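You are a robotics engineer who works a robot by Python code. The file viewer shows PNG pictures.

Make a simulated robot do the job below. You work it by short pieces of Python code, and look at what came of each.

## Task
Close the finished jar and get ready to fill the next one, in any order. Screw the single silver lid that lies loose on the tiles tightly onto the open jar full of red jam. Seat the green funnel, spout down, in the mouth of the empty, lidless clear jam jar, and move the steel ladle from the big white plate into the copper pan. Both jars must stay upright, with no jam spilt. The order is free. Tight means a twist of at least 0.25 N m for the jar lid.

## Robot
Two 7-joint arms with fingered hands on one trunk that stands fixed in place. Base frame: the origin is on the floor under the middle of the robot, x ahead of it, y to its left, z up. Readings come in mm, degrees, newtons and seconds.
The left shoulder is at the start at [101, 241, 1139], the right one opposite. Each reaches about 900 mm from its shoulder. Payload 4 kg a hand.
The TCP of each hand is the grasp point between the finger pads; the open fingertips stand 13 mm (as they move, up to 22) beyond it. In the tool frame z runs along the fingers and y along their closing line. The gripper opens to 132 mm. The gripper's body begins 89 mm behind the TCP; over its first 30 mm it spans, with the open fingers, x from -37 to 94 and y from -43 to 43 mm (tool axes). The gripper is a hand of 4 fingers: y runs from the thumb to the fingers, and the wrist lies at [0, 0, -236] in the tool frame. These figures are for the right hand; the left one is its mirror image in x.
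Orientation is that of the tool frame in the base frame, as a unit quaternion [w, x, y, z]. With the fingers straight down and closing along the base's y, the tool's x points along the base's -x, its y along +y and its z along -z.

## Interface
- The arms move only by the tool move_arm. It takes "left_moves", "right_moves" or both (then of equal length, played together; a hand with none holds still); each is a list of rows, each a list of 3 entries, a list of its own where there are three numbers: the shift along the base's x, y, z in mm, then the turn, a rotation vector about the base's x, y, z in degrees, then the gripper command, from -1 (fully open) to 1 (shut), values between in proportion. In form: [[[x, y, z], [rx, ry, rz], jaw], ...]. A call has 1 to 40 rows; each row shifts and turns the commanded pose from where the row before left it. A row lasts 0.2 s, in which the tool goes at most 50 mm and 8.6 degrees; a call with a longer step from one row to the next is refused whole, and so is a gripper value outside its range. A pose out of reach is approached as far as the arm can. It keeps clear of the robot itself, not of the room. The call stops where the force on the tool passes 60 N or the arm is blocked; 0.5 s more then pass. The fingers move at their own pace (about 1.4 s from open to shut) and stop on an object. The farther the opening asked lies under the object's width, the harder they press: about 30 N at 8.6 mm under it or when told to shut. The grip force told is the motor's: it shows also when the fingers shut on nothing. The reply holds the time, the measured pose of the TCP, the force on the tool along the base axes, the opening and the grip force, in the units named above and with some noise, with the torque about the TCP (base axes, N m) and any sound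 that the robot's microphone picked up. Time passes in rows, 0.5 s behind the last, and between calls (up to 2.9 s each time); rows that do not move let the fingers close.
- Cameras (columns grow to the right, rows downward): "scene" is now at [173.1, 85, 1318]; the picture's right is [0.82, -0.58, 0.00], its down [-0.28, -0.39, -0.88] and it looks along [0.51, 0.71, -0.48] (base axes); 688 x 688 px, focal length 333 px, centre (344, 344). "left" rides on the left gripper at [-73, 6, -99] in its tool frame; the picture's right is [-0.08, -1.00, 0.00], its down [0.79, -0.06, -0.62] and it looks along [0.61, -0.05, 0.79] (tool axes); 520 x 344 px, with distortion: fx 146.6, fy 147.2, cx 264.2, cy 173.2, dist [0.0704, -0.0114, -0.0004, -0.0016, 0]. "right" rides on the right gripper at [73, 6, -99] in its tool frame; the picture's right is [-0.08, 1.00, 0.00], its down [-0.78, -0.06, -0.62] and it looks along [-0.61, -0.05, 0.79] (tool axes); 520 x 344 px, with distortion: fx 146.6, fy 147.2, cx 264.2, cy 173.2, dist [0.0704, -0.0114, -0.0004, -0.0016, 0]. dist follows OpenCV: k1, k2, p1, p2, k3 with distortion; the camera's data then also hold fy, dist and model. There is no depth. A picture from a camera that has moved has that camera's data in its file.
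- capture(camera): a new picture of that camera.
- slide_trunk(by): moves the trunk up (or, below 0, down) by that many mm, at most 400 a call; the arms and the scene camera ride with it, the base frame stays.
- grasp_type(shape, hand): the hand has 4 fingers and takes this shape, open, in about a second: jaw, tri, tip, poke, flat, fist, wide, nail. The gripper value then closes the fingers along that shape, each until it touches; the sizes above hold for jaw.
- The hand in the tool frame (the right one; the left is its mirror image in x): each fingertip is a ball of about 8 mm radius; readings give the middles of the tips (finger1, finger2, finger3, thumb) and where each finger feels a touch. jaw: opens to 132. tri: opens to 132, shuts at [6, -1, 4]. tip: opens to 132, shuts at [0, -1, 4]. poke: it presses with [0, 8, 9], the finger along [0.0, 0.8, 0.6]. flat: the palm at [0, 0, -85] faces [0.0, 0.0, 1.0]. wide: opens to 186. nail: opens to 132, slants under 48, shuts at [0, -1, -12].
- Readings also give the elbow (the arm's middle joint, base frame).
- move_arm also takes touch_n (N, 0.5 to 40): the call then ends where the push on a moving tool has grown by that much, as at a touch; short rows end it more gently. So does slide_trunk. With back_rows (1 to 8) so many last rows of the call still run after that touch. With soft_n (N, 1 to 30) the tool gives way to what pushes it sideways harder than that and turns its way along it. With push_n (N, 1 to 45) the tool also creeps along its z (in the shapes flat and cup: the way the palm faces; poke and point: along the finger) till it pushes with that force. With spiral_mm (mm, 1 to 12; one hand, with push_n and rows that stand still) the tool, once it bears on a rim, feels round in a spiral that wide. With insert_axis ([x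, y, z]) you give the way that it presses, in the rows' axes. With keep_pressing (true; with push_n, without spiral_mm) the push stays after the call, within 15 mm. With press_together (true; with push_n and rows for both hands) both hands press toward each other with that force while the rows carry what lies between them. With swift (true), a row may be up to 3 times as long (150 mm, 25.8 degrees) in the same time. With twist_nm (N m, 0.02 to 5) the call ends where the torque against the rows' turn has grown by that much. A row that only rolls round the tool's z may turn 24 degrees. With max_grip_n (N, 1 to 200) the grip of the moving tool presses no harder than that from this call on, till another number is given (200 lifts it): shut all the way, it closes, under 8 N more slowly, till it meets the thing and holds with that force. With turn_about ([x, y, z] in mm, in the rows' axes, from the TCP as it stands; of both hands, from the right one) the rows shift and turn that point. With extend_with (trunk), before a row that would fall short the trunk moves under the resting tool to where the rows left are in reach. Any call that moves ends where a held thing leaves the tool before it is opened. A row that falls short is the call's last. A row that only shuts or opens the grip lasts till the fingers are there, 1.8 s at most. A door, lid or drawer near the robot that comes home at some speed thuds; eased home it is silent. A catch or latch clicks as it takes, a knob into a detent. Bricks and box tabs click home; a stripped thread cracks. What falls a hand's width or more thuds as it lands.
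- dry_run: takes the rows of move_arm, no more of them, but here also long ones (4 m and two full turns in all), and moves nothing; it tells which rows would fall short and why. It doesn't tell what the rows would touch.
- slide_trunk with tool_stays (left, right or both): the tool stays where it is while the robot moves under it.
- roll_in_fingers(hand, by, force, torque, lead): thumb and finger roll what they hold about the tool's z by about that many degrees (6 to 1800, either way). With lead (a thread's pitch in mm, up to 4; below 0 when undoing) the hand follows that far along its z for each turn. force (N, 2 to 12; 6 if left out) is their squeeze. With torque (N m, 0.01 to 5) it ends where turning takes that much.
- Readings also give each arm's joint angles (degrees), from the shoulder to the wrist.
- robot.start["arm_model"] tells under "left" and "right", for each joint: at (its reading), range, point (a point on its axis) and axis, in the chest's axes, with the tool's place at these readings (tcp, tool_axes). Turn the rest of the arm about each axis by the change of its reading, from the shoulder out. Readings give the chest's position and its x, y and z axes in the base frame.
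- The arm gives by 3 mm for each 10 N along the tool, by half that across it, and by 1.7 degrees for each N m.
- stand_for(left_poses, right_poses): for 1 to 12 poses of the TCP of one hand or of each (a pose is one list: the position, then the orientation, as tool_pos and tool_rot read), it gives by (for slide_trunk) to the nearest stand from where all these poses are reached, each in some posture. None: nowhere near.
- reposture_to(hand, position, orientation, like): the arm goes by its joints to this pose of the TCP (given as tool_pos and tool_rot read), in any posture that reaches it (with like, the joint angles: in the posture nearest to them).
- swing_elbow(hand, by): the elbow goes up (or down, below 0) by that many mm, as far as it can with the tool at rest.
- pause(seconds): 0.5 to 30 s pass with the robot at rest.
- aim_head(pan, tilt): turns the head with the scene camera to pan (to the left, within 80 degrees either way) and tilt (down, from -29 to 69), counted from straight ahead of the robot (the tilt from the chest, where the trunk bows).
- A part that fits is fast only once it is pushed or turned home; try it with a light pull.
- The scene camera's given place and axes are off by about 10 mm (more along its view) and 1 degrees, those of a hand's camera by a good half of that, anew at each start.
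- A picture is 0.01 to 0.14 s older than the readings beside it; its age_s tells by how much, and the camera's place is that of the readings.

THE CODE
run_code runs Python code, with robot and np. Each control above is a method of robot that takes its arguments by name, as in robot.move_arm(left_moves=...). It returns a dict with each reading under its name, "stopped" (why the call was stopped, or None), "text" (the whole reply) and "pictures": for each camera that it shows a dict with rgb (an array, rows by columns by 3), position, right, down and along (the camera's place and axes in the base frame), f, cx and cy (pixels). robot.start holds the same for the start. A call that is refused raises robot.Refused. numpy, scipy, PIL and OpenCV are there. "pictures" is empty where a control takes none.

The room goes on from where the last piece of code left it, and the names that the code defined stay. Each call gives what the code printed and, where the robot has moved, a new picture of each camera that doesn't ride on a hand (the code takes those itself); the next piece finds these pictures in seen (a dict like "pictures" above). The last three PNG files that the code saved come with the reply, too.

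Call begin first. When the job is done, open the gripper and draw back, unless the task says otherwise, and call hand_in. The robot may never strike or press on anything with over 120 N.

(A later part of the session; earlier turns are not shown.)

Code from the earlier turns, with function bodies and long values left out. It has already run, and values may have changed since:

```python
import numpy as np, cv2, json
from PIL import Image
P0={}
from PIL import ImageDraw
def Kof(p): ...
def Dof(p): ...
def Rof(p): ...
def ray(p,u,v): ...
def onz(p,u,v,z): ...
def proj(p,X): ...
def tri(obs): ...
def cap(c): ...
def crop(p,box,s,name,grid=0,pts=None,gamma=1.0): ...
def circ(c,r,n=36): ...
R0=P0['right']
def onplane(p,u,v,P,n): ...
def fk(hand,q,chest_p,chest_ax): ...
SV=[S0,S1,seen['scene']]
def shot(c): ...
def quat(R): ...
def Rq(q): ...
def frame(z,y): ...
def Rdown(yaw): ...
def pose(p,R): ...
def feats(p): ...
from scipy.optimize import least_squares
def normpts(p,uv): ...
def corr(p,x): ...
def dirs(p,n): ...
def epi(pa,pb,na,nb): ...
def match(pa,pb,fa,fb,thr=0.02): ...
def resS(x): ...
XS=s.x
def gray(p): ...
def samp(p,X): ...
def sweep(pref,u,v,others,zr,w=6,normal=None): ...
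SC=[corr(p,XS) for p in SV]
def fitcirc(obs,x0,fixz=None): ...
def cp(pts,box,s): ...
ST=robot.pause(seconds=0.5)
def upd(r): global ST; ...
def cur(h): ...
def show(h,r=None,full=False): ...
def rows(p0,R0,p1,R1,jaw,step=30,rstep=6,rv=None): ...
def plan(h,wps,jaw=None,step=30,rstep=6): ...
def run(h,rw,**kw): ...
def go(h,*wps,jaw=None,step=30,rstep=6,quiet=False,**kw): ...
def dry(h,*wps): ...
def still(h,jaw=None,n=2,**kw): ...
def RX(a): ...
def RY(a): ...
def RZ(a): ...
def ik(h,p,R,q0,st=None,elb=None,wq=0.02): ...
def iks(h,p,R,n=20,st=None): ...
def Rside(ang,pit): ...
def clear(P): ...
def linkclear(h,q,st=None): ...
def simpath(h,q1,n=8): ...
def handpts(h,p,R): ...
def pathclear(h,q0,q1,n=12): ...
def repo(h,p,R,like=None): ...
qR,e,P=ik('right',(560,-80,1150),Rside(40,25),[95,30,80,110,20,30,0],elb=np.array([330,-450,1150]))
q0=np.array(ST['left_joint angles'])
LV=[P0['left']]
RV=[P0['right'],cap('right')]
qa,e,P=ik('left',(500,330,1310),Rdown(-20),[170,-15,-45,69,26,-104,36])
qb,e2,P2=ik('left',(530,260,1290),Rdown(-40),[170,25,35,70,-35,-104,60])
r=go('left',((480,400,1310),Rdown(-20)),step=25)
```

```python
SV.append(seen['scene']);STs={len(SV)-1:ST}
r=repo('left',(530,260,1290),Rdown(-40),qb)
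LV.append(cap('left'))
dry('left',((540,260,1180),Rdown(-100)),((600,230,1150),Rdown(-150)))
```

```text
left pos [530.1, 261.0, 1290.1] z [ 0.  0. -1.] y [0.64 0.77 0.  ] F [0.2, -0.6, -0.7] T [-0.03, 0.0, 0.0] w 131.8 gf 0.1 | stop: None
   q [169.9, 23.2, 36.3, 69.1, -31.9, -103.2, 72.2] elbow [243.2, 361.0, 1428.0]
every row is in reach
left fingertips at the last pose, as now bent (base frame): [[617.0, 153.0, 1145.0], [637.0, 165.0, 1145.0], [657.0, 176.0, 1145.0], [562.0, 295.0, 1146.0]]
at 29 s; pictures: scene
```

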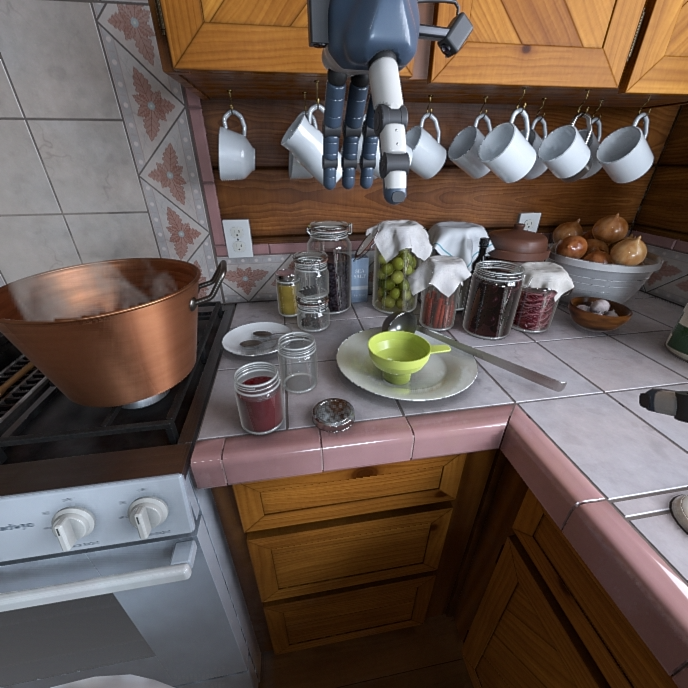

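```python
def snapL():
    upd(robot.pause(seconds=0.5));p=cap('left');p['st']=ST;LV.append(p);return p
def snapS():
    p=cap('scene');p['st']=ST;SV.append(p);return p
def snapR():
    p=cap('right');p['st']=ST;RV.append(p);return p
looks=[((520,290,1170),Rdown(-90)),((500,320,1130),Rdown(-140)),((620,230,1130),Rdown(-160)),((690,170,1110),RY(-15)@Rdown(-110)),((740,200,1110),RY(-30)@Rdown(-90))]
i0=len(LV)
for w in looks:
    t=robot.dry_run(left_moves=plan('left',[w],None,300,45))['text']
    if not t.startswith('every'): print(t);continue
    r=go('left',w)
    if r['stopped']: break
    snapL();snapS()
def mosaic(ps,name,s=1.5,nc=2):
    h,w=ps[0]['rgb'].shape[:2];W,H=int(w*s),int(h*s);im=Image.new('RGB',(W*nc,H*((len(ps)+nc-1)//nc)))
    for i,p in enumerate(ps): im.paste(Image.fromarray(p['rgb']).resize((W,H),Image.BICUBIC),(W*(i%nc),H*(i//nc)))
    im.save(name)
mosaic(LV[i0-1:],'a.png');print(len(LV),len(SV))
```

```text
left pos [519.5, 289.2, 1170.1] z [-0.  0. -1.] y [ 1.  0. -0.] F [0.6, -0.6, -0.5] T [0.03, -0.03, -0.01] w 131.8 gf 0.0 | stop: None
   q [161.6, 42.0, 48.0, 92.7, -49.4, -94.2, 35.7] elbow [253.3, 454.6, 1367.3]
   left joints allow a turn about the tool's z of [220.0, -140.0]
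left pos [500.3, 319.3, 1129.4] z [-0.   -0.01 -1.  ] y [ 0.64 -0.77  0.  ] F [-0.4, -0.4, -0.4] T [0.0, -0.01, 0.03] w 131.8 gf 0.0 | stop: None
   q [157.9, 52.5, 52.8, 101.2, -57.2, -95.3, -10.8] elbow [238.3, 498.5, 1319.7]
   left joints allow a turn about the tool's z of [170.0, -190.0]
left pos [619.2, 229.8, 1130.9] z [ 0.  0. -1.] y [ 0.34 -0.94  0.  ] F [-0.3, -0.4, 0.1] T [-0.04, 0.0, -0.03] w 131.8 gf 0.1 | stop: None
   q [142.7, 29.6, 58.7, 73.1, -54.6, -93.4, -35.4] elbow [345.2, 387.3, 1331.3]
   left joints allow a turn about the tool's z of [140.0, -250.0]
left pos [689.5, 170.5, 1109.8] z [ 0.25  0.01 -0.97] y [ 0.91 -0.34  0.24] F [-0.4, 0.3, -0.7] T [0.02, -0.01, 0.01] w 131.8 gf 0.0 | stop: None
   q [144.5, 20.7, 51.3, 72.6, -55.9, -74.1, 18.0] elbow [360.8, 339.0, 1340.7]
   left joints allow a turn about the tool's z of [190.0, -190.0]
left pos [739.8, 198.9, 1109.7] z [ 0.5  -0.   -0.86] y [0.86 0.   0.5 ] F [-0.6, 0.3, -0.3] T [0.0, 0.03, 0.02] w 131.8 gf 0.1 | stop: None
   q [147.8, 23.1, 43.6, 78.9, -64.0, -55.5, 41.7] elbow [346.8, 358.6, 1350.5]
   left joints allow a turn about the tool's z of [210.0, -180.0]
8 17
at 41 s; pictures: scene, a.png
```

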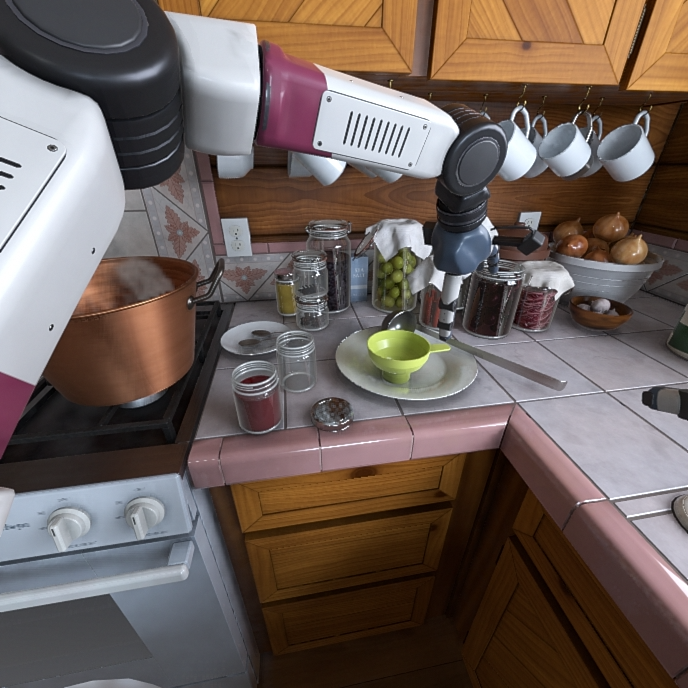

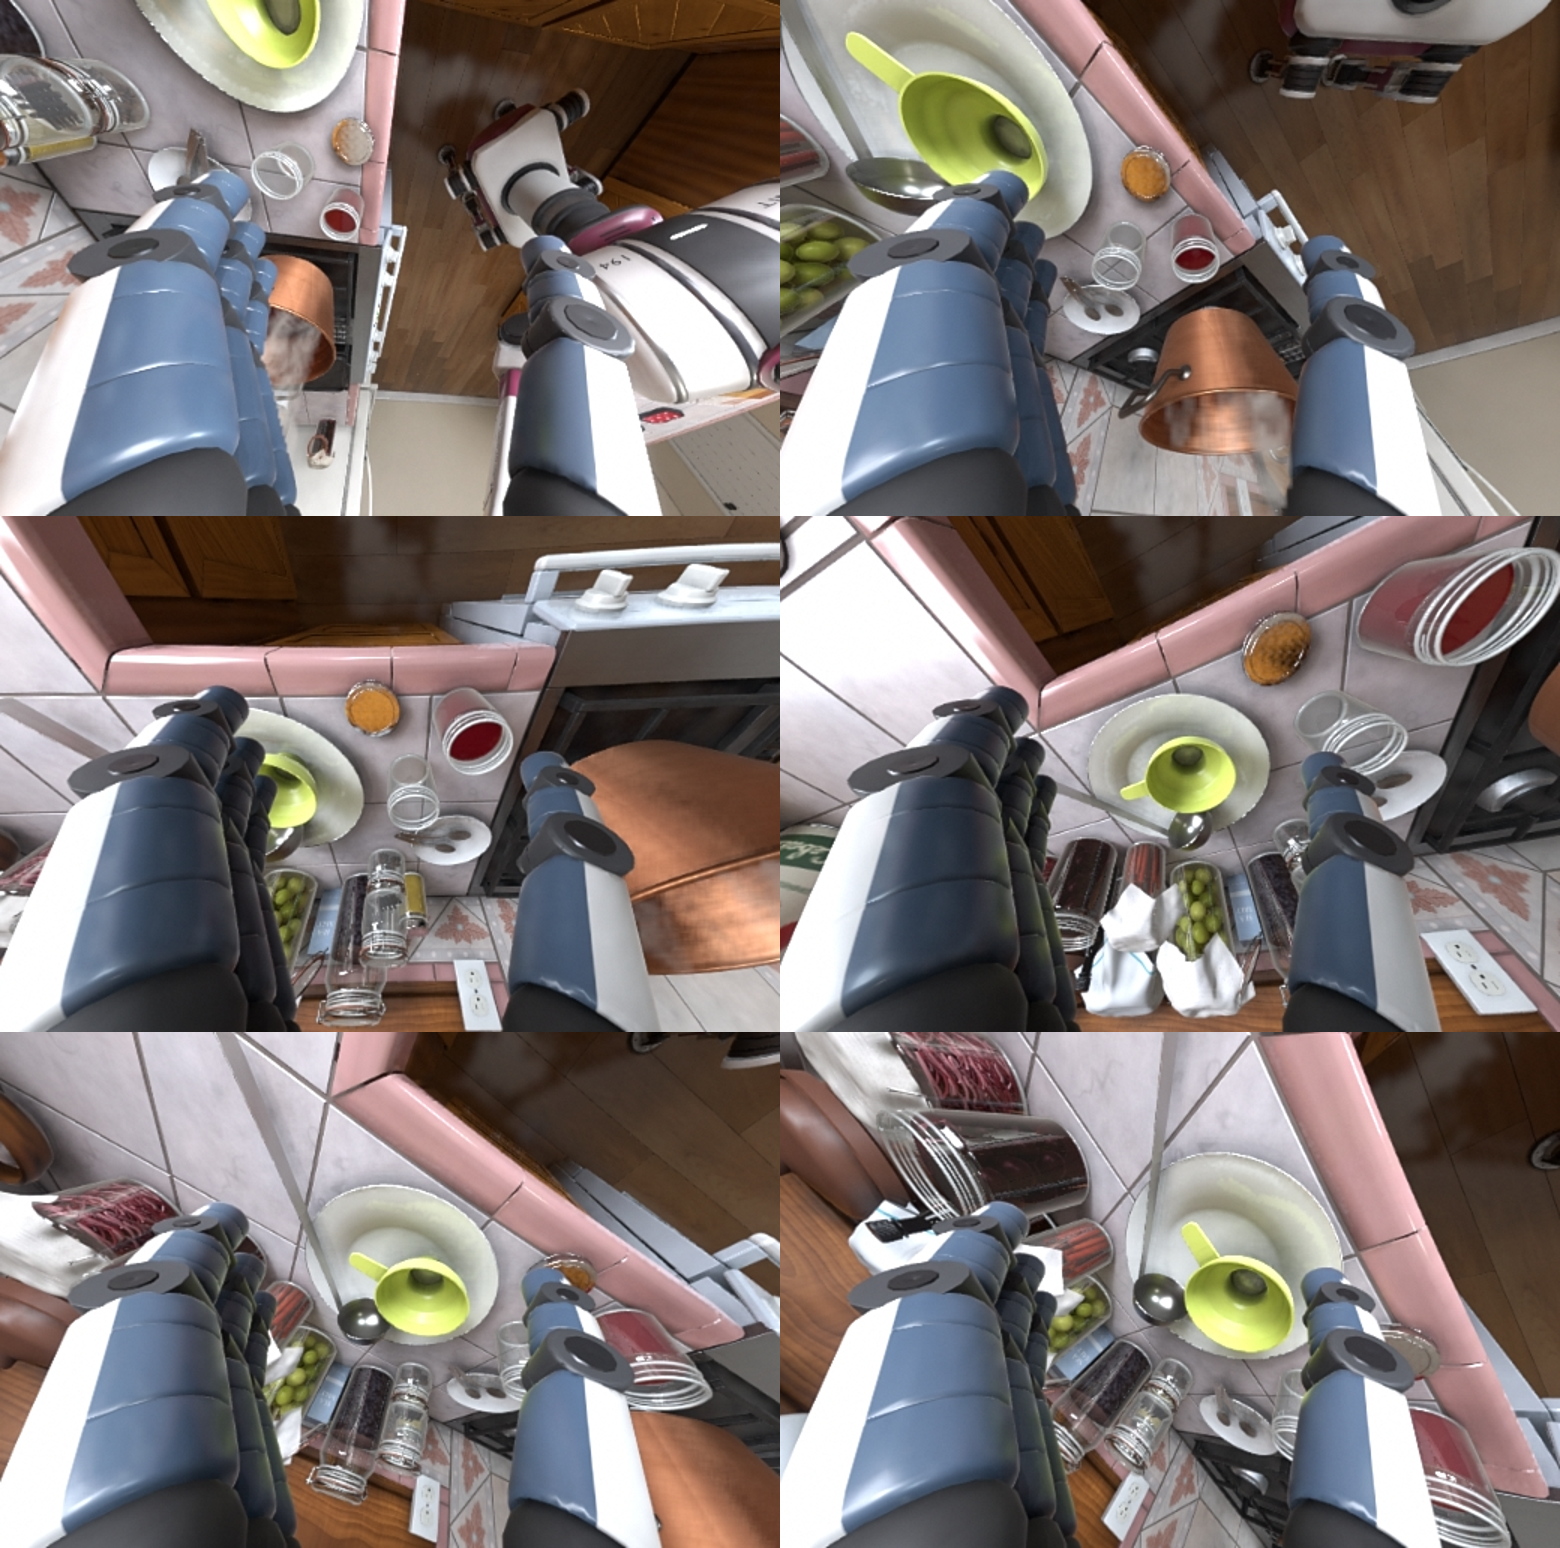

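```python
def ortho(p,box,z,res=1.0):
    x0,x1,y0,y1=box  # image: up=+x, left=+y
    xs=np.arange(x1,x0,-res);ys=np.arange(y1,y0,-res)
    X=np.stack(np.broadcast_arrays(xs[:,None],ys[None,:],z),-1).reshape(-1,3).astype(float)
    c=(X-p['position'])@Rof(p);x=c[:,0]/c[:,2];y=c[:,1]/c[:,2];k1,k2,p1,p2,k3=Dof(p);r2=x*x+y*y
    f=1+k1*r2+k2*r2*r2;xd=x*f+2*p1*x*y+p2*(r2+2*x*x);yd=y*f+p1*(r2+2*y*y)+2*p2*x*y
    u=p['f']*xd+p['cx'];v=p.get('fy',p['f'])*yd+p['cy'];bad=(c[:,2]<=0)|(r2>5);u[bad]=-10
    return cv2.remap(p['rgb'],u.reshape(len(xs),-1).astype('f4'),v.reshape(len(xs),-1).astype('f4'),cv2.INTER_CUBIC)
def orthoshow(ps,box,z,res,name,nc=3,grid=50,pts=None):
    ims=[]
    for p in ps:
        im=Image.fromarray(ortho(p,box,z,res));d=ImageDraw.Draw(im)
        for x in range((box[0]//grid+1)*grid,box[1],grid):
            d.text((2,(box[1]-x)/res-5),str(x),fill=(255,255,0))
            for y in range((box[2]//grid+1)*grid,box[3],grid):
                X,Y=(box[3]-y)/res,(box[1]-x)/res;d.line([X-2,Y,X+2,Y],fill=(0,255,255));d.line([X,Y-2,X,Y+2],fill=(0,255,255))
        for y in range((box[2]//grid+1)*grid,box[3],grid): d.text(((box[3]-y)/res-8,2),str(y),fill=(255,255,0))
        if pts is not None:
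            for q in np.concatenate(pts):
                X,Y=(box[3]-q[1])/res,(box[1]-q[0])/res;d.ellipse([X-1,Y-1,X+1,Y+1],fill=(255,0,0))
        ims.append(im)
    W,H=ims[0].size;o=Image.new('RGB',(W*nc,H*((len(ims)+nc-1)//nc)))
    for i,im in enumerate(ims): o.paste(im,(W*(i%nc),H*(i//nc)))
    o.save(name)
orthoshow([SC[1]]+LV[1:],(330,850,0,620),948,1.15,'a.png',nc=3)
```

```text
at 41 s; pictures: a.png
```

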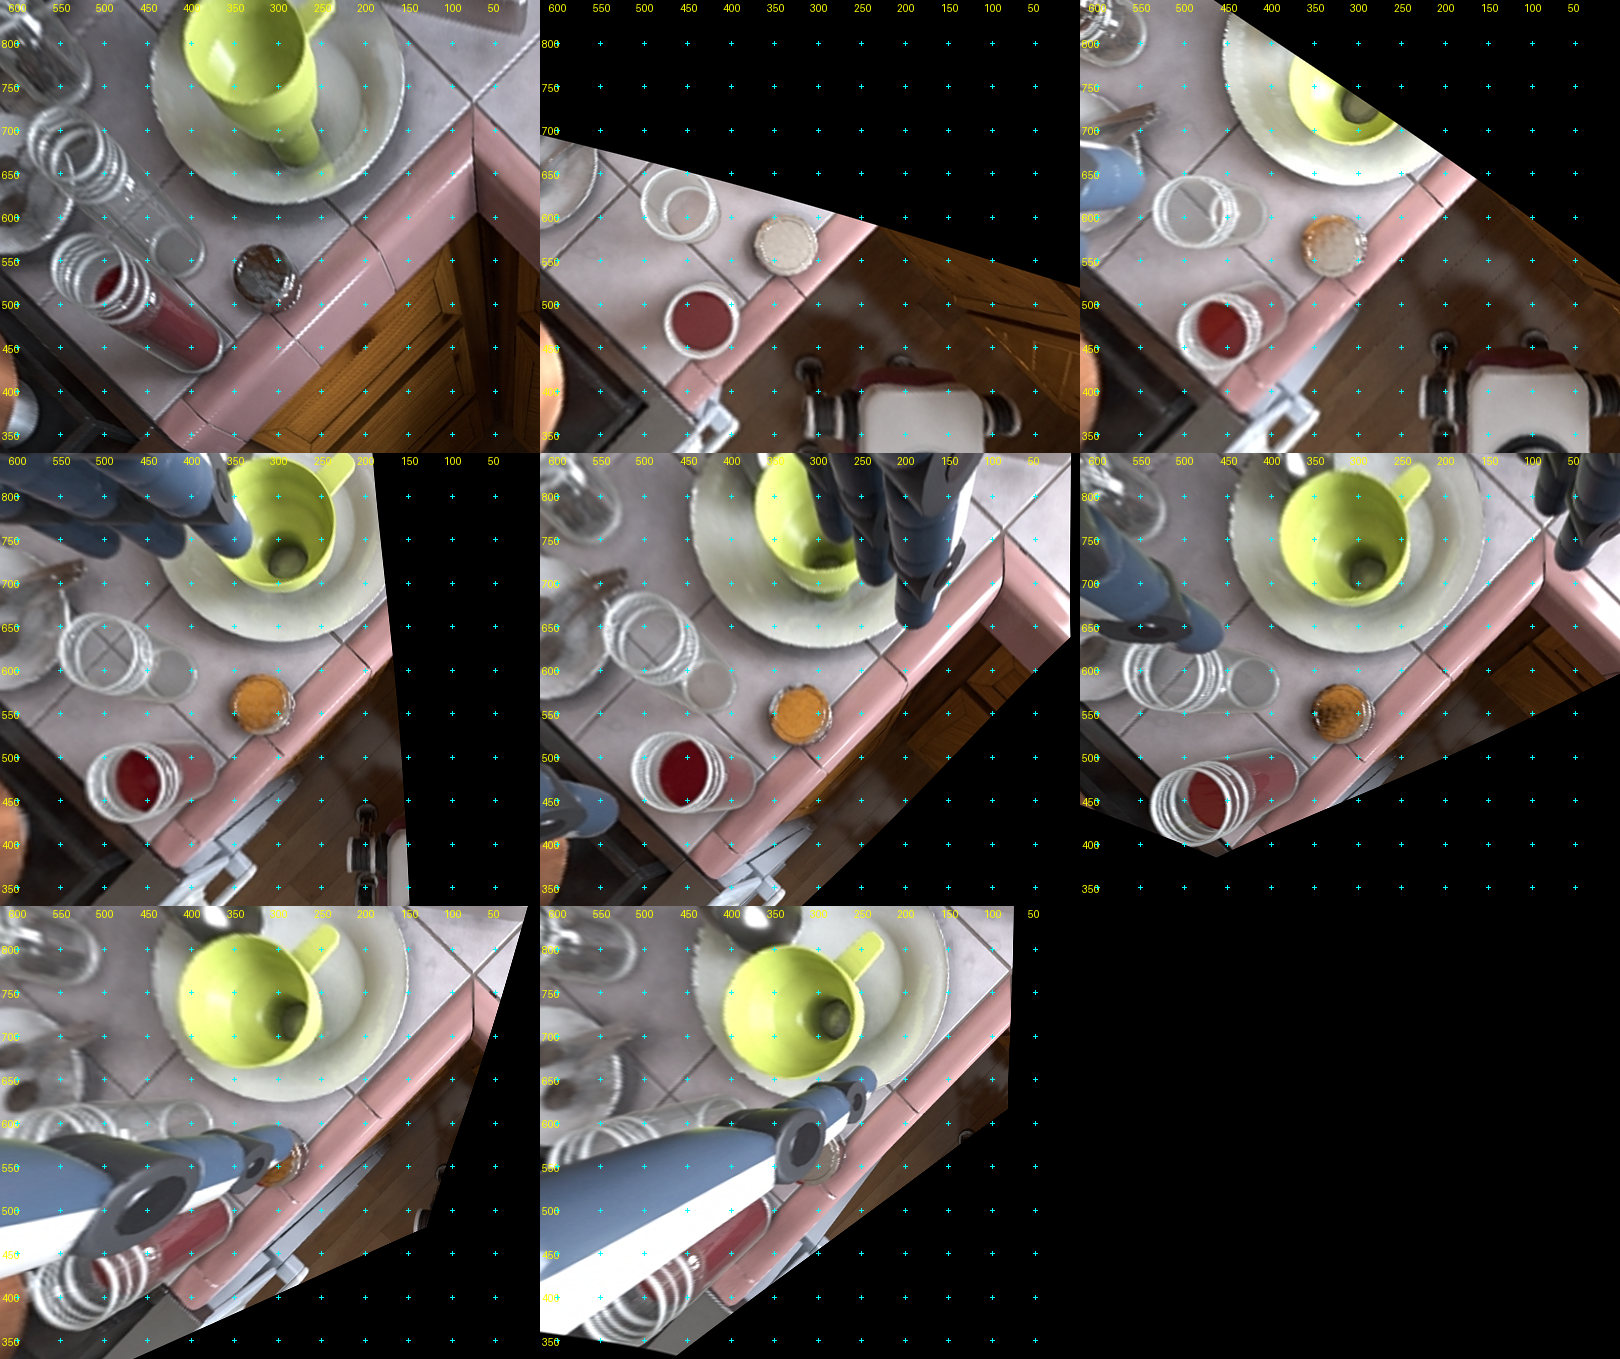

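```python
def o2w(X,Y): return np.array([850-Y*1.15,620-X*1.15,948.])
picks={('S',1):dict(J1=(472,102),J2=(352,226),J3=(236,340),J4=(180,397)),
('L',1):dict(J3=(208,307),J4=(151,372)),('L',2):dict(J2=(327,195),J3=(210,315),J4=(158,372)),
('L',3):dict(J2=(345,197),J3=(222,315),J4=(170,370)),('L',4):dict(J1=(464,77),J2=(340,204),J3=(222,326),J4=(170,382)),
('L',5):dict(J1=(465,77),J2=(345,204),J3=(225,320)),('L',6):dict(J1=(473,69),J2=(355,187),J3=(238,309),J4=(187,362)),('L',7):dict(J1=(472,64),J2=(353,184),J4=(187,362))}
V={'S':SV,'L':LV,'R':RV};XC={'S':XS.copy(),'L':np.zeros(6),'R':np.zeros(6)}
def C(c,i): return corr(V[c][i],XC[c])
OBS=[]
for (c,i),d in picks.items():
    for n,xy in d.items(): OBS.append((c,i,n,proj(C(c,i),o2w(*xy))[0]))
def ba(OBS,useS=True,cams='SL',verbose=True):
    names=sorted({o[2] for o in OBS})
    X0=np.array([tri([(C(c,i),*uv) for c,i,n,uv in OBS if n==m])[0] for m in names])
    nn=[normpts(V[c][i],[uv])[0] for c,i,n,uv in OBS];idx=[names.index(o[2]) for o in OBS];k=len(cams)*6
    keys=sorted({(o[0],o[1]) for o in OBS});grp={kk:[j for j,o in enumerate(OBS) if (o[0],o[1])==kk] for kk in keys}
    nn=np.array(nn);idx=np.array(idx)
    def f(x):
        xc=dict(XC);xc.update({c:x[6*j:6*j+6] for j,c in enumerate(cams)});X=x[k:].reshape(-1,3);e=np.zeros((len(OBS),2))
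        for (c,i),js in grp.items():
            p=corr(V[c][i],xc[c]);q=(X[idx[js]]-p['position'])@Rof(p);e[js]=(q[:,:2]/q[:,2:]-nn[js])*p['f']*(q[:,2:]/np.linalg.norm(q,axis=1)[:,None])
        out=[e.ravel()]
        for c in cams: out+=[xc[c][:3]/(15 if c=='S' else 6)*.5,xc[c][3:]/(1 if c=='S' else .6)*.5]
        if useS: out.append((xc['S'][[0,3,4,5]]-XS[[0,3,4,5]])/np.array([2,.1,.1,.1])*.5)
        return np.concatenate(out)
    s=least_squares(f,np.r_[np.concatenate([XC[c] for c in cams]),X0.ravel()],loss='soft_l1',f_scale=.7)
    for j,c in enumerate(cams): XC[c]=s.x[6*j:6*j+6]
    X=dict(zip(names,s.x[k:].reshape(-1,3)));e=np.linalg.norm(s.fun[:2*len(OBS)].reshape(-1,2),axis=1)
    if verbose: print(XC,'med',np.median(e),'max',e.max())
    return X,e
X,e=ba(OBS);print(X,e)
```

```text
{'S': array([ 4.28, -5.92, -5.5 , -1.46, -0.49, -0.2 ]), 'L': array([-0.02, 11.21,  5.21,  0.9 ,  0.26,  0.86]), 'R': array([0., 0., 0., 0., 0., 0.])} med 0.6676349482363586 max 5.1162014008767125
{'J1': array([777.35,  81.8 , 930.26]), 'J2': array([628.83, 232.83, 925.3 ]), 'J3': array([482.  , 379.68, 928.89]), 'J4': array([411.69, 446.  , 928.29])} [0.08 0.36 1.66 0.48 2.51 0.15 5.12 1.71 0.33 2.01 0.34 1.21 0.28 0.66 0.71 0.11 0.67 1.62 1.04 0.25 2.29 0.04 1.41 0.58 0.18 1.17]
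at 41 s; pictures: none, as the robot has not moved
```

```python
orthoshow([C('S',1)]+[C('L',i) for i in range(1,8)],(370,890,0,620),928,1.15,'a.png',nc=3)
def tips(h,st):
    R=Rq(st[h+'_tool_rot']);return np.array(st[h+'_tool_pos'])+np.array(st[h+'_fingertips'])@R.T
SV[11]['st']=STs[11]
ims=[]
for i in range(11,17):
    p=C('S',i);T=tips('left',SV[i]['st']);uv=proj(p,T);c=uv.mean(0).astype(int)
    ims.append(crop(p,(c[0]-65,c[1]-50,c[0]+65,c[1]+40),4,'t.png',grid=20,pts=[T]))
o=Image.new('RGB',(520*3,360*2))
for i,im in enumerate(ims): o.paste(im,(520*(i%3),360*(i//3)))
o.save('b.png')
import os;os.remove('t.png')
```

```text
at 41 s; pictures: a.png, b.png
```

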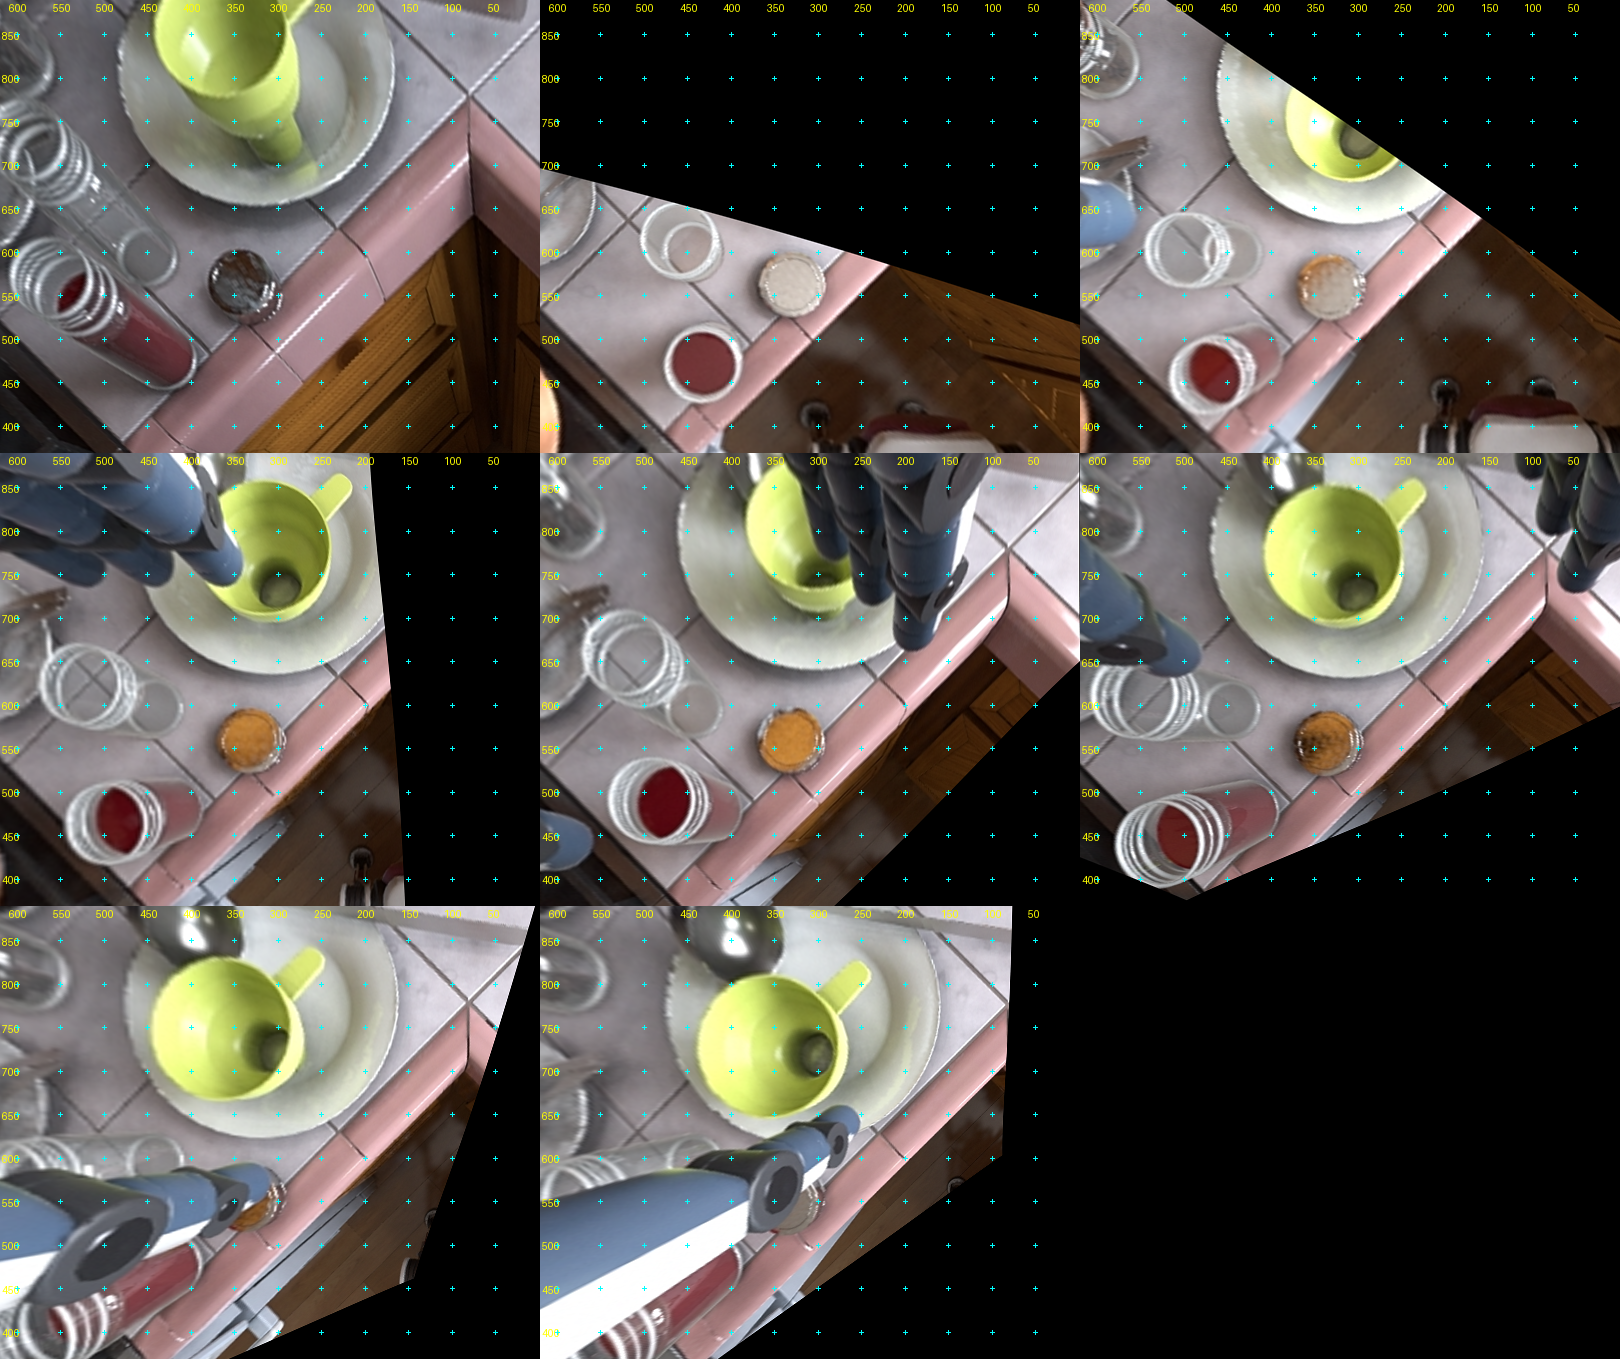

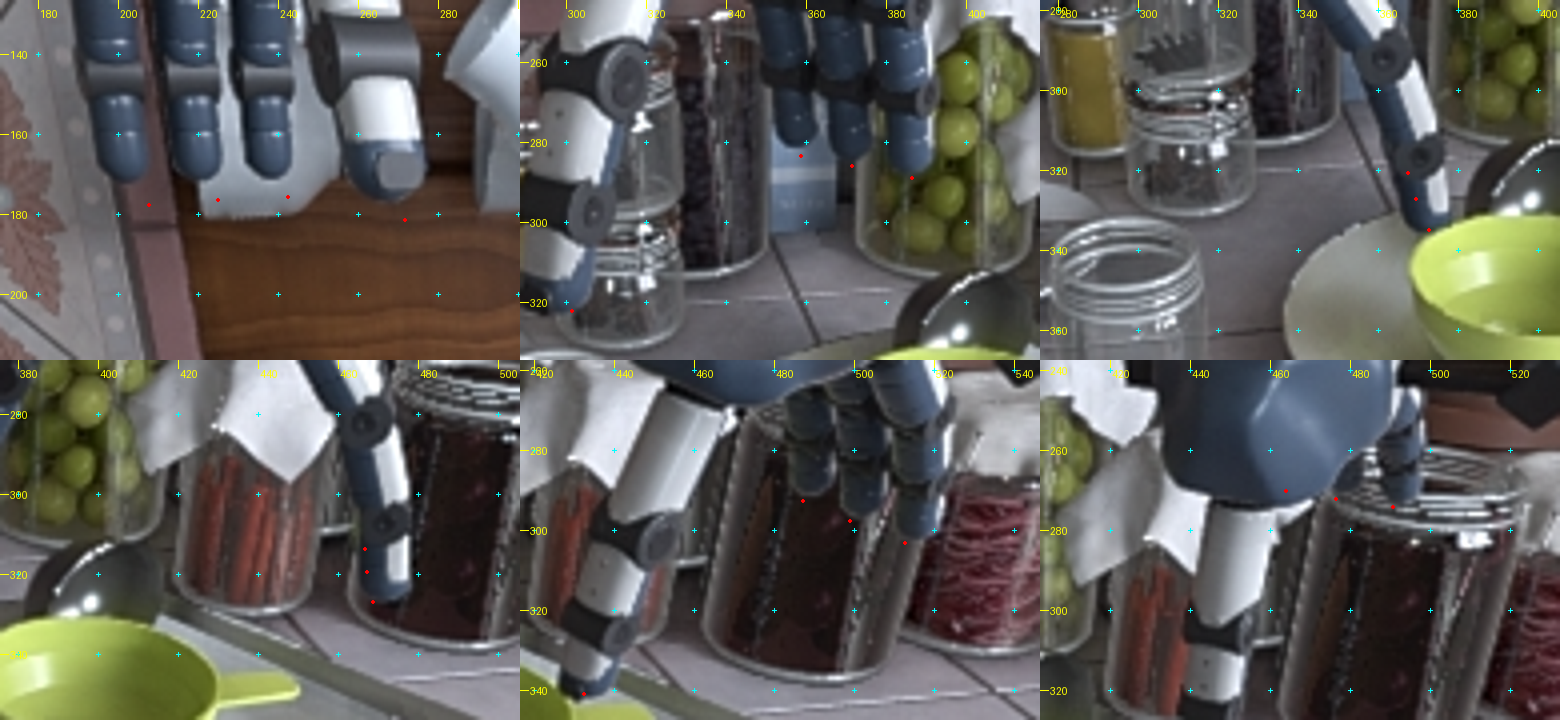

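```python
FT={11:[(200.6,165.8),(219,165.5),(236.5,165.5),(265.8,169.2)],12:[(357.5,276.5),(370.8,279),(385.2,282.2),(297.2,315.8)],13:[(369.5,328.3)],14:[(471,321.5)],15:[(489.2,286.8),(501.8,291.8),(515.8,297),(433,337)],16:[(492.2,269.2)]}
KN=[]
for i,l in FT.items():
    T=tips('left',SV[i]['st']);uv=proj(C('S',i),T)
    for q in l:
        k=np.argmin(np.linalg.norm(uv-np.array([2,8])-q,axis=1));KN.append(('S',i,T[k],np.array(q)))
def patch(p,X,h,res=.5):
    g=cv2.cvtColor(ortho(p,(X[0]-h,X[0]+h,X[1]-h,X[1]+h),X[2],res),cv2.COLOR_RGB2GRAY).astype('f4');return g
def hp(g,s=8): return cv2.GaussianBlur(g,(0,0),1.5)-cv2.GaussianBlur(g,(0,0),s)
def refine(name,X,ref,views,h=18,sr=12,thr=.6):
    X=np.round(X);T=hp(patch(C(*ref),X,h+sr))[2*sr:-2*sr,2*sr:-2*sr];out=[(ref[0],ref[1],name,proj(C(*ref),X)[0])];log=[]
    for c,i in views:
        if (c,i)==ref: continue
        p=C(c,i);g=patch(p,X,h+sr)
        if (g==0).mean()>.1: continue
        m=cv2.matchTemplate(hp(g),T,cv2.TM_CCOEFF_NORMED);a,b=np.unravel_index(m.argmax(),m.shape)
        if m.max()>thr and 0<a<m.shape[0]-1 and 0<b<m.shape[1]-1:
            out.append((c,i,name,proj(p,X+np.array([sr-a*.5,sr-b*.5,0]))[0]));log.append((c,i,round(float(m.max()),2),sr-a*.5,sr-b*.5))
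    return out,log
def ba(OBS,KN,cams='SL',plane=True):
    names=sorted({o[2] for o in OBS if sum(q[2]==o[2] for q in OBS)>2});OBS=[o for o in OBS if o[2] in names]
    X0=np.array([tri([(C(c,i),*uv) for c,i,n,uv in OBS if n==m])[0] for m in names])
    AL=OBS+KN;nn=np.array([normpts(V[o[0]][o[1]],[o[3]])[0] for o in AL]);idx=np.array([names.index(o[2]) for o in OBS]+[len(names)+j for j in range(len(KN))]);k=len(cams)*6
    XK=np.array([o[2] for o in KN]).reshape(-1,3)
    keys=sorted({(o[0],o[1]) for o in AL});grp={kk:[j for j,o in enumerate(AL) if (o[0],o[1])==kk] for kk in keys}
    pl=[j for j,n in enumerate(names) if n[0]=='J']
    def f(x):
        xc=dict(XC);xc.update({c:x[6*j:6*j+6] for j,c in enumerate(cams)});X=np.r_[x[k:].reshape(-1,3),XK];e=np.zeros((len(AL),2))
        for (c,i),js in grp.items():
            p=corr(V[c][i],xc[c]);q=(X[idx[js]]-p['position'])@Rof(p);e[js]=(q[:,:2]/q[:,2:]-nn[js])*p['f']*(q[:,2:]/np.linalg.norm(q,axis=1)[:,None])*(.6 if c=='S' else 1)
        out=[e.ravel()]
        for c in cams: out+=[xc[c][:3]/(15 if c=='S' else 6)*.5,xc[c][3:]/(1 if c=='S' else .6)*.5]
        out.append((xc['S'][[3,4,5]]-XS[[3,4,5]])/np.array([.3,.3,.3])*.5)
        if plane: out.append((X[pl,2]-X[pl,2].mean())*.5)
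        return np.concatenate(out)
    s=least_squares(f,np.r_[np.concatenate([XC[c] for c in cams]),X0.ravel()],loss='soft_l1',f_scale=.5)
    for j,c in enumerate(cams): XC[c]=s.x[6*j:6*j+6]
    X=dict(zip(names,s.x[k:].reshape(-1,3)));e=np.linalg.norm(s.fun[:2*len(AL)].reshape(-1,2),axis=1)
    print(XC,'med',np.median(e),'max',e.max());print({kk:round(float(np.median(e[js])),1) for kk,js in grp.items()})
    return X,e
views=[('S',i) for i in [0,1,2,4,5,7,8,9]]+[('L',i) for i in range(0,8)]
JP={'J1':((777,82,928),('L',5)),'J2':((628,232,928),('L',5)),'J3':((481,380,928),('L',4)),'J4':((412,446,928),('L',4)),'J5':((517,335,928),('L',4)),'J6':((635,522,928),('L',1)),'J7':((540,622,928),('L',1)),'J8':((925,232,928),('S',1)),'J9':((925,-65,928),('S',1))}
OBS=[]
for n,(X0_,ref) in JP.items():
    if n in('J5',): continue
    o,l=refine(n,np.array(X0_,float),ref,views);OBS+=o;print(n,[tuple(map(lambda v:v if isinstance(v,str) else float(v),x)) for x in l])
X,e=ba(OBS,KN);print(X)
```

```text
J1 [('S', 1.0, 0.84, -0.5, -3.5), ('S', 4.0, 0.87, 5.0, -4.0), ('S', 5.0, 0.85, -6.5, -1.5), ('S', 8.0, 0.87, -4.0, -6.5), ('S', 9.0, 0.86, -6.5, -1.0), ('L', 4.0, 0.86, 0.0, -2.0), ('L', 6.0, 0.86, -0.5, -2.5)]
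J2 [('S', 0.0, 0.91, -4.5, -6.5), ('S', 1.0, 0.92, -3.5, -1.0), ('S', 4.0, 0.92, 1.5, -0.5), ('S', 5.0, 0.91, -9.0, 0.0), ('S', 8.0, 0.92, -6.5, -4.0), ('S', 9.0, 0.92, -9.0, 1.0), ('L', 2.0, 0.82, 4.0, -2.5), ('L', 3.0, 0.97, 2.0, -2.0), ('L', 4.0, 0.93, -0.5, -2.0), ('L', 6.0, 0.87, -1.0, -3.0), ('L', 7.0, 0.74, -2.5, -2.0)]
J3 [('L', 2.0, 0.88, 4.5, 0.0), ('L', 3.0, 0.94, 2.0, -1.0), ('L', 5.0, 0.74, 0.0, 2.5)]
J4 [('S', 0.0, 0.95, -6.5, -2.5), ('S', 1.0, 0.96, -6.0, 3.5), ('S', 4.0, 0.96, -2.5, 4.5), ('S', 8.0, 0.95, -8.5, 0.0), ('L', 0.0, 0.96, 4.0, 3.5), ('L', 2.0, 0.7, -6.5, 9.0), ('L', 3.0, 0.9, 2.5, -2.5), ('L', 6.0, 0.82, -3.5, 2.0)]
J6 [('S', 0.0, 0.64, -11.0, -4.0), ('S', 1.0, 0.68, -10.0, 2.0), ('L', 3.0, 0.9, -5.5, -6.5), ('L', 7.0, 0.83, -6.5, -10.5)]
J7 [('S', 1.0, 0.88, -11.0, 3.5), ('S', 2.0, 0.74, -3.5, 6.0), ('S', 4.0, 0.93, -6.5, 5.5), ('S', 7.0, 0.73, -4.5, 11.0), ('S', 8.0, 0.75, -6.0, 7.0), ('L', 2.0, 0.83, -2.0, -4.0), ('L', 3.0, 0.88, -4.0, -8.0), ('L', 4.0, 0.88, -7.0, -6.5), ('L', 5.0, 0.93, -6.5, -3.5)]
J8 []
J9 [('S', 5.0, 0.92, -7.0, 3.0), ('S', 7.0, 0.75, -5.0, -9.5), ('S', 8.0, 0.94, -4.5, -2.0), ('S', 9.0, 0.93, -6.5, 3.5)]
{'S': array([ 7.73, -0.84,  8.04, -1.69, -0.61, -0.13]), 'L': array([ 0.95,  1.17, 12.56,  0.05,  0.13,  0.91]), 'R': array([0., 0., 0., 0., 0., 0.])} med 0.2764955486376041 max 3.8030586155774198
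{('L', 0): 0.1, ('L', 1): 0.3, ('L', 2): 0.2, ('L', 3): 0.2, ('L', 4): 0.4, ('L', 5): 0.6, ('L', 6): 0.6, ('L', 7): 0.2, ('S', 0): 0.2, ('S', 1): 0.2, ('S', 2): 3.8, ('S', 4): 0.3, ('S', 5): 0.2, ('S', 7): 2.7, ('S', 8): 0.2, ('S', 9): 0.2, ('S', 11): 0.5, ('S', 12): 0.4, ('S', 13): 1.5, ('S', 14): 0.2, ('S', 15): 0.2, ('S', 16): 0.8}
{'J1': array([779.8 ,  79.63, 915.33]), 'J2': array([629.35, 231.21, 915.23]), 'J3': array([482.1 , 382.51, 915.54]), 'J4': array([411.61, 448.67, 915.81]), 'J6': array([630.65, 522.45, 915.23]), 'J7': array([536.27, 623.46, 915.94]), 'J9': array([926.66, -63.65, 915.48])}
at 41 s; pictures: none, as the robot has not moved
```

```python
JP={n:(X[n],JP[n][1]) for n in X};JP['J8']=(np.array([930,229,915.]),('S',1));JP['J10']=(np.array([780,670,915.]),('S',1))
OBS=[]
for n,(X0_,ref) in JP.items():
    o,l=refine(n,np.array(X0_,float),ref,views,sr=6,thr=.75);OBS+=o;print(n,[tuple(map(lambda v:v if isinstance(v,str) else float(v),x)) for x in l])
X,e=ba(OBS,KN);print(X)
ZC=915
SC=[C('S',i) for i in range(len(SV))]
b=(130,240)
print('jam base',fitcirc([(SC[1],cp([(385,915),(430,950),(500,963),(570,950),(640,910),(678,860)],b,7))],[480,420,ZC,35],ZC+2))
print('empty base',fitcirc([(SC[1],cp([(665,600),(700,645),(770,654),(850,628),(900,575),(860,515),(780,510),(700,540)],b,7))],[590,440,ZC,35],ZC+3))
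crop(C('L',4),(190,80,390,250),7,'a.png',grid=20)
crop(C('L',5),(290,10,520,180),6.5,'b.png',grid=20)
crop(C('L',1),(180,0,320,130),9,'c.png',grid=20)
```

```text
J1 [('S', 1.0, 0.84, 0.0, -2.5), ('S', 2.0, 0.85, -0.5, -3.0), ('S', 4.0, 0.86, 0.5, -2.5), ('S', 5.0, 0.85, -0.5, -2.0), ('S', 7.0, 0.87, -0.5, -2.5), ('S', 8.0, 0.87, 0.0, -2.5), ('S', 9.0, 0.85, -0.5, -2.0), ('L', 4.0, 0.85, 0.0, -2.5), ('L', 6.0, 0.85, -0.5, -0.5)]
J2 [('S', 0.0, 0.91, 0.5, -2.5), ('S', 1.0, 0.92, 0.0, -2.5), ('S', 4.0, 0.92, 0.5, -2.5), ('S', 5.0, 0.91, -0.5, -1.5), ('S', 7.0, 0.91, -1.0, -2.5), ('S', 8.0, 0.93, 0.0, -2.0), ('S', 9.0, 0.94, -0.5, -1.5), ('L', 2.0, 0.86, 0.0, -2.0), ('L', 3.0, 0.97, 0.5, -2.0), ('L', 4.0, 0.93, 0.0, -2.5), ('L', 6.0, 0.91, 0.0, -2.0), ('L', 7.0, 0.78, 0.5, -2.0)]
J3 [('L', 2.0, 0.89, 0.5, 1.5), ('L', 3.0, 0.93, 1.0, 0.0)]
J4 [('S', 0.0, 0.95, -1.5, 0.0), ('S', 1.0, 0.96, -1.5, 1.0), ('S', 4.0, 0.96, -1.0, 0.0), ('S', 7.0, 0.95, -3.0, 1.0), ('S', 8.0, 0.96, -1.5, 0.5), ('L', 0.0, 0.97, -1.5, 1.0), ('L', 3.0, 0.91, 1.0, -0.5), ('L', 6.0, 0.83, 1.0, -1.0)]
J6 [('S', 5.0, 0.77, -2.0, 2.0), ('S', 9.0, 0.79, -2.0, 2.0), ('L', 3.0, 0.88, -0.5, -1.0), ('L', 7.0, 0.83, -1.5, -1.0)]
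J7 [('S', 0.0, 0.86, -4.0, -1.5), ('S', 1.0, 0.88, -3.0, 0.0), ('S', 2.0, 0.95, -5.0, -1.5), ('S', 4.0, 0.93, -3.0, -1.0), ('S', 7.0, 0.95, -4.5, 0.0), ('S', 8.0, 0.88, -3.5, -0.5), ('L', 2.0, 0.83, -1.5, 0.0), ('L', 3.0, 0.88, -0.5, -1.5), ('L', 4.0, 0.87, -1.5, -2.0), ('L', 5.0, 0.93, -1.5, -1.5)]
J9 [('S', 5.0, 0.91, -0.5, 0.5), ('S', 7.0, 0.92, -0.5, 0.0), ('S', 8.0, 0.94, 0.5, 0.0), ('S', 9.0, 0.93, 0.0, 0.5)]
J8 [('S', 0.0, 0.85, 2.0, 3.5), ('S', 8.0, 0.88, -2.5, 0.0)]
J10 [('S', 0.0, 0.92, -0.5, 0.0), ('S', 4.0, 0.91, 2.5, 1.5), ('S', 5.0, 0.85, -2.0, 0.0), ('S', 8.0, 0.91, -1.5, -0.5), ('S', 9.0, 0.86, -2.0, 0.0)]
{'S': array([ 7.01,  0.79,  8.88, -1.5 , -0.52, -0.15]), 'L': array([-0.37,  1.51, 11.95,  0.04,  0.31,  0.92]), 'R': array([0., 0., 0., 0., 0., 0.])} med 0.21507779367795196 max 1.5173405097354418
{('L', 0): 0.3, ('L', 1): 0.4, ('L', 2): 0.2, ('L', 3): 0.3, ('L', 4): 0.2, ('L', 5): 0.6, ('L', 6): 0.2, ('L', 7): 0.2, ('S', 0): 0.1, ('S', 1): 0.1, ('S', 2): 0.1, ('S', 4): 0.2, ('S', 5): 0.1, ('S', 7): 0.1, ('S', 8): 0.1, ('S', 9): 0.1, ('S', 11): 0.4, ('S', 12): 0.4, ('S', 13): 1.5, ('S', 14): 0.2, ('S', 15): 0.2, ('S', 16): 0.6}
{'J1': array([780.64,  78.32, 915.23]), 'J10': array([781.14, 670.34, 915.39]), 'J2': array([629.33, 228.95, 915.45]), 'J3': array([482.5 , 383.62, 915.33]), 'J4': array([411.44, 449.77, 915.46]), 'J6': array([630.03, 521.99, 915.42]), 'J7': array([534.46, 623.73, 915.32]), 'J8': array([931.45, 230.65, 915.32]), 'J9': array([928.49, -64.01, 915.36])}
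jam base (array([481.55, 426.12, 917.  ,  34.39]), np.float64(0.44874020511734003))
empty base (array([598.87, 446.17, 918.  ,  33.11]), np.float64(0.6770133965765099))
at 41 s; pictures: a.png, b.png, c.png
```

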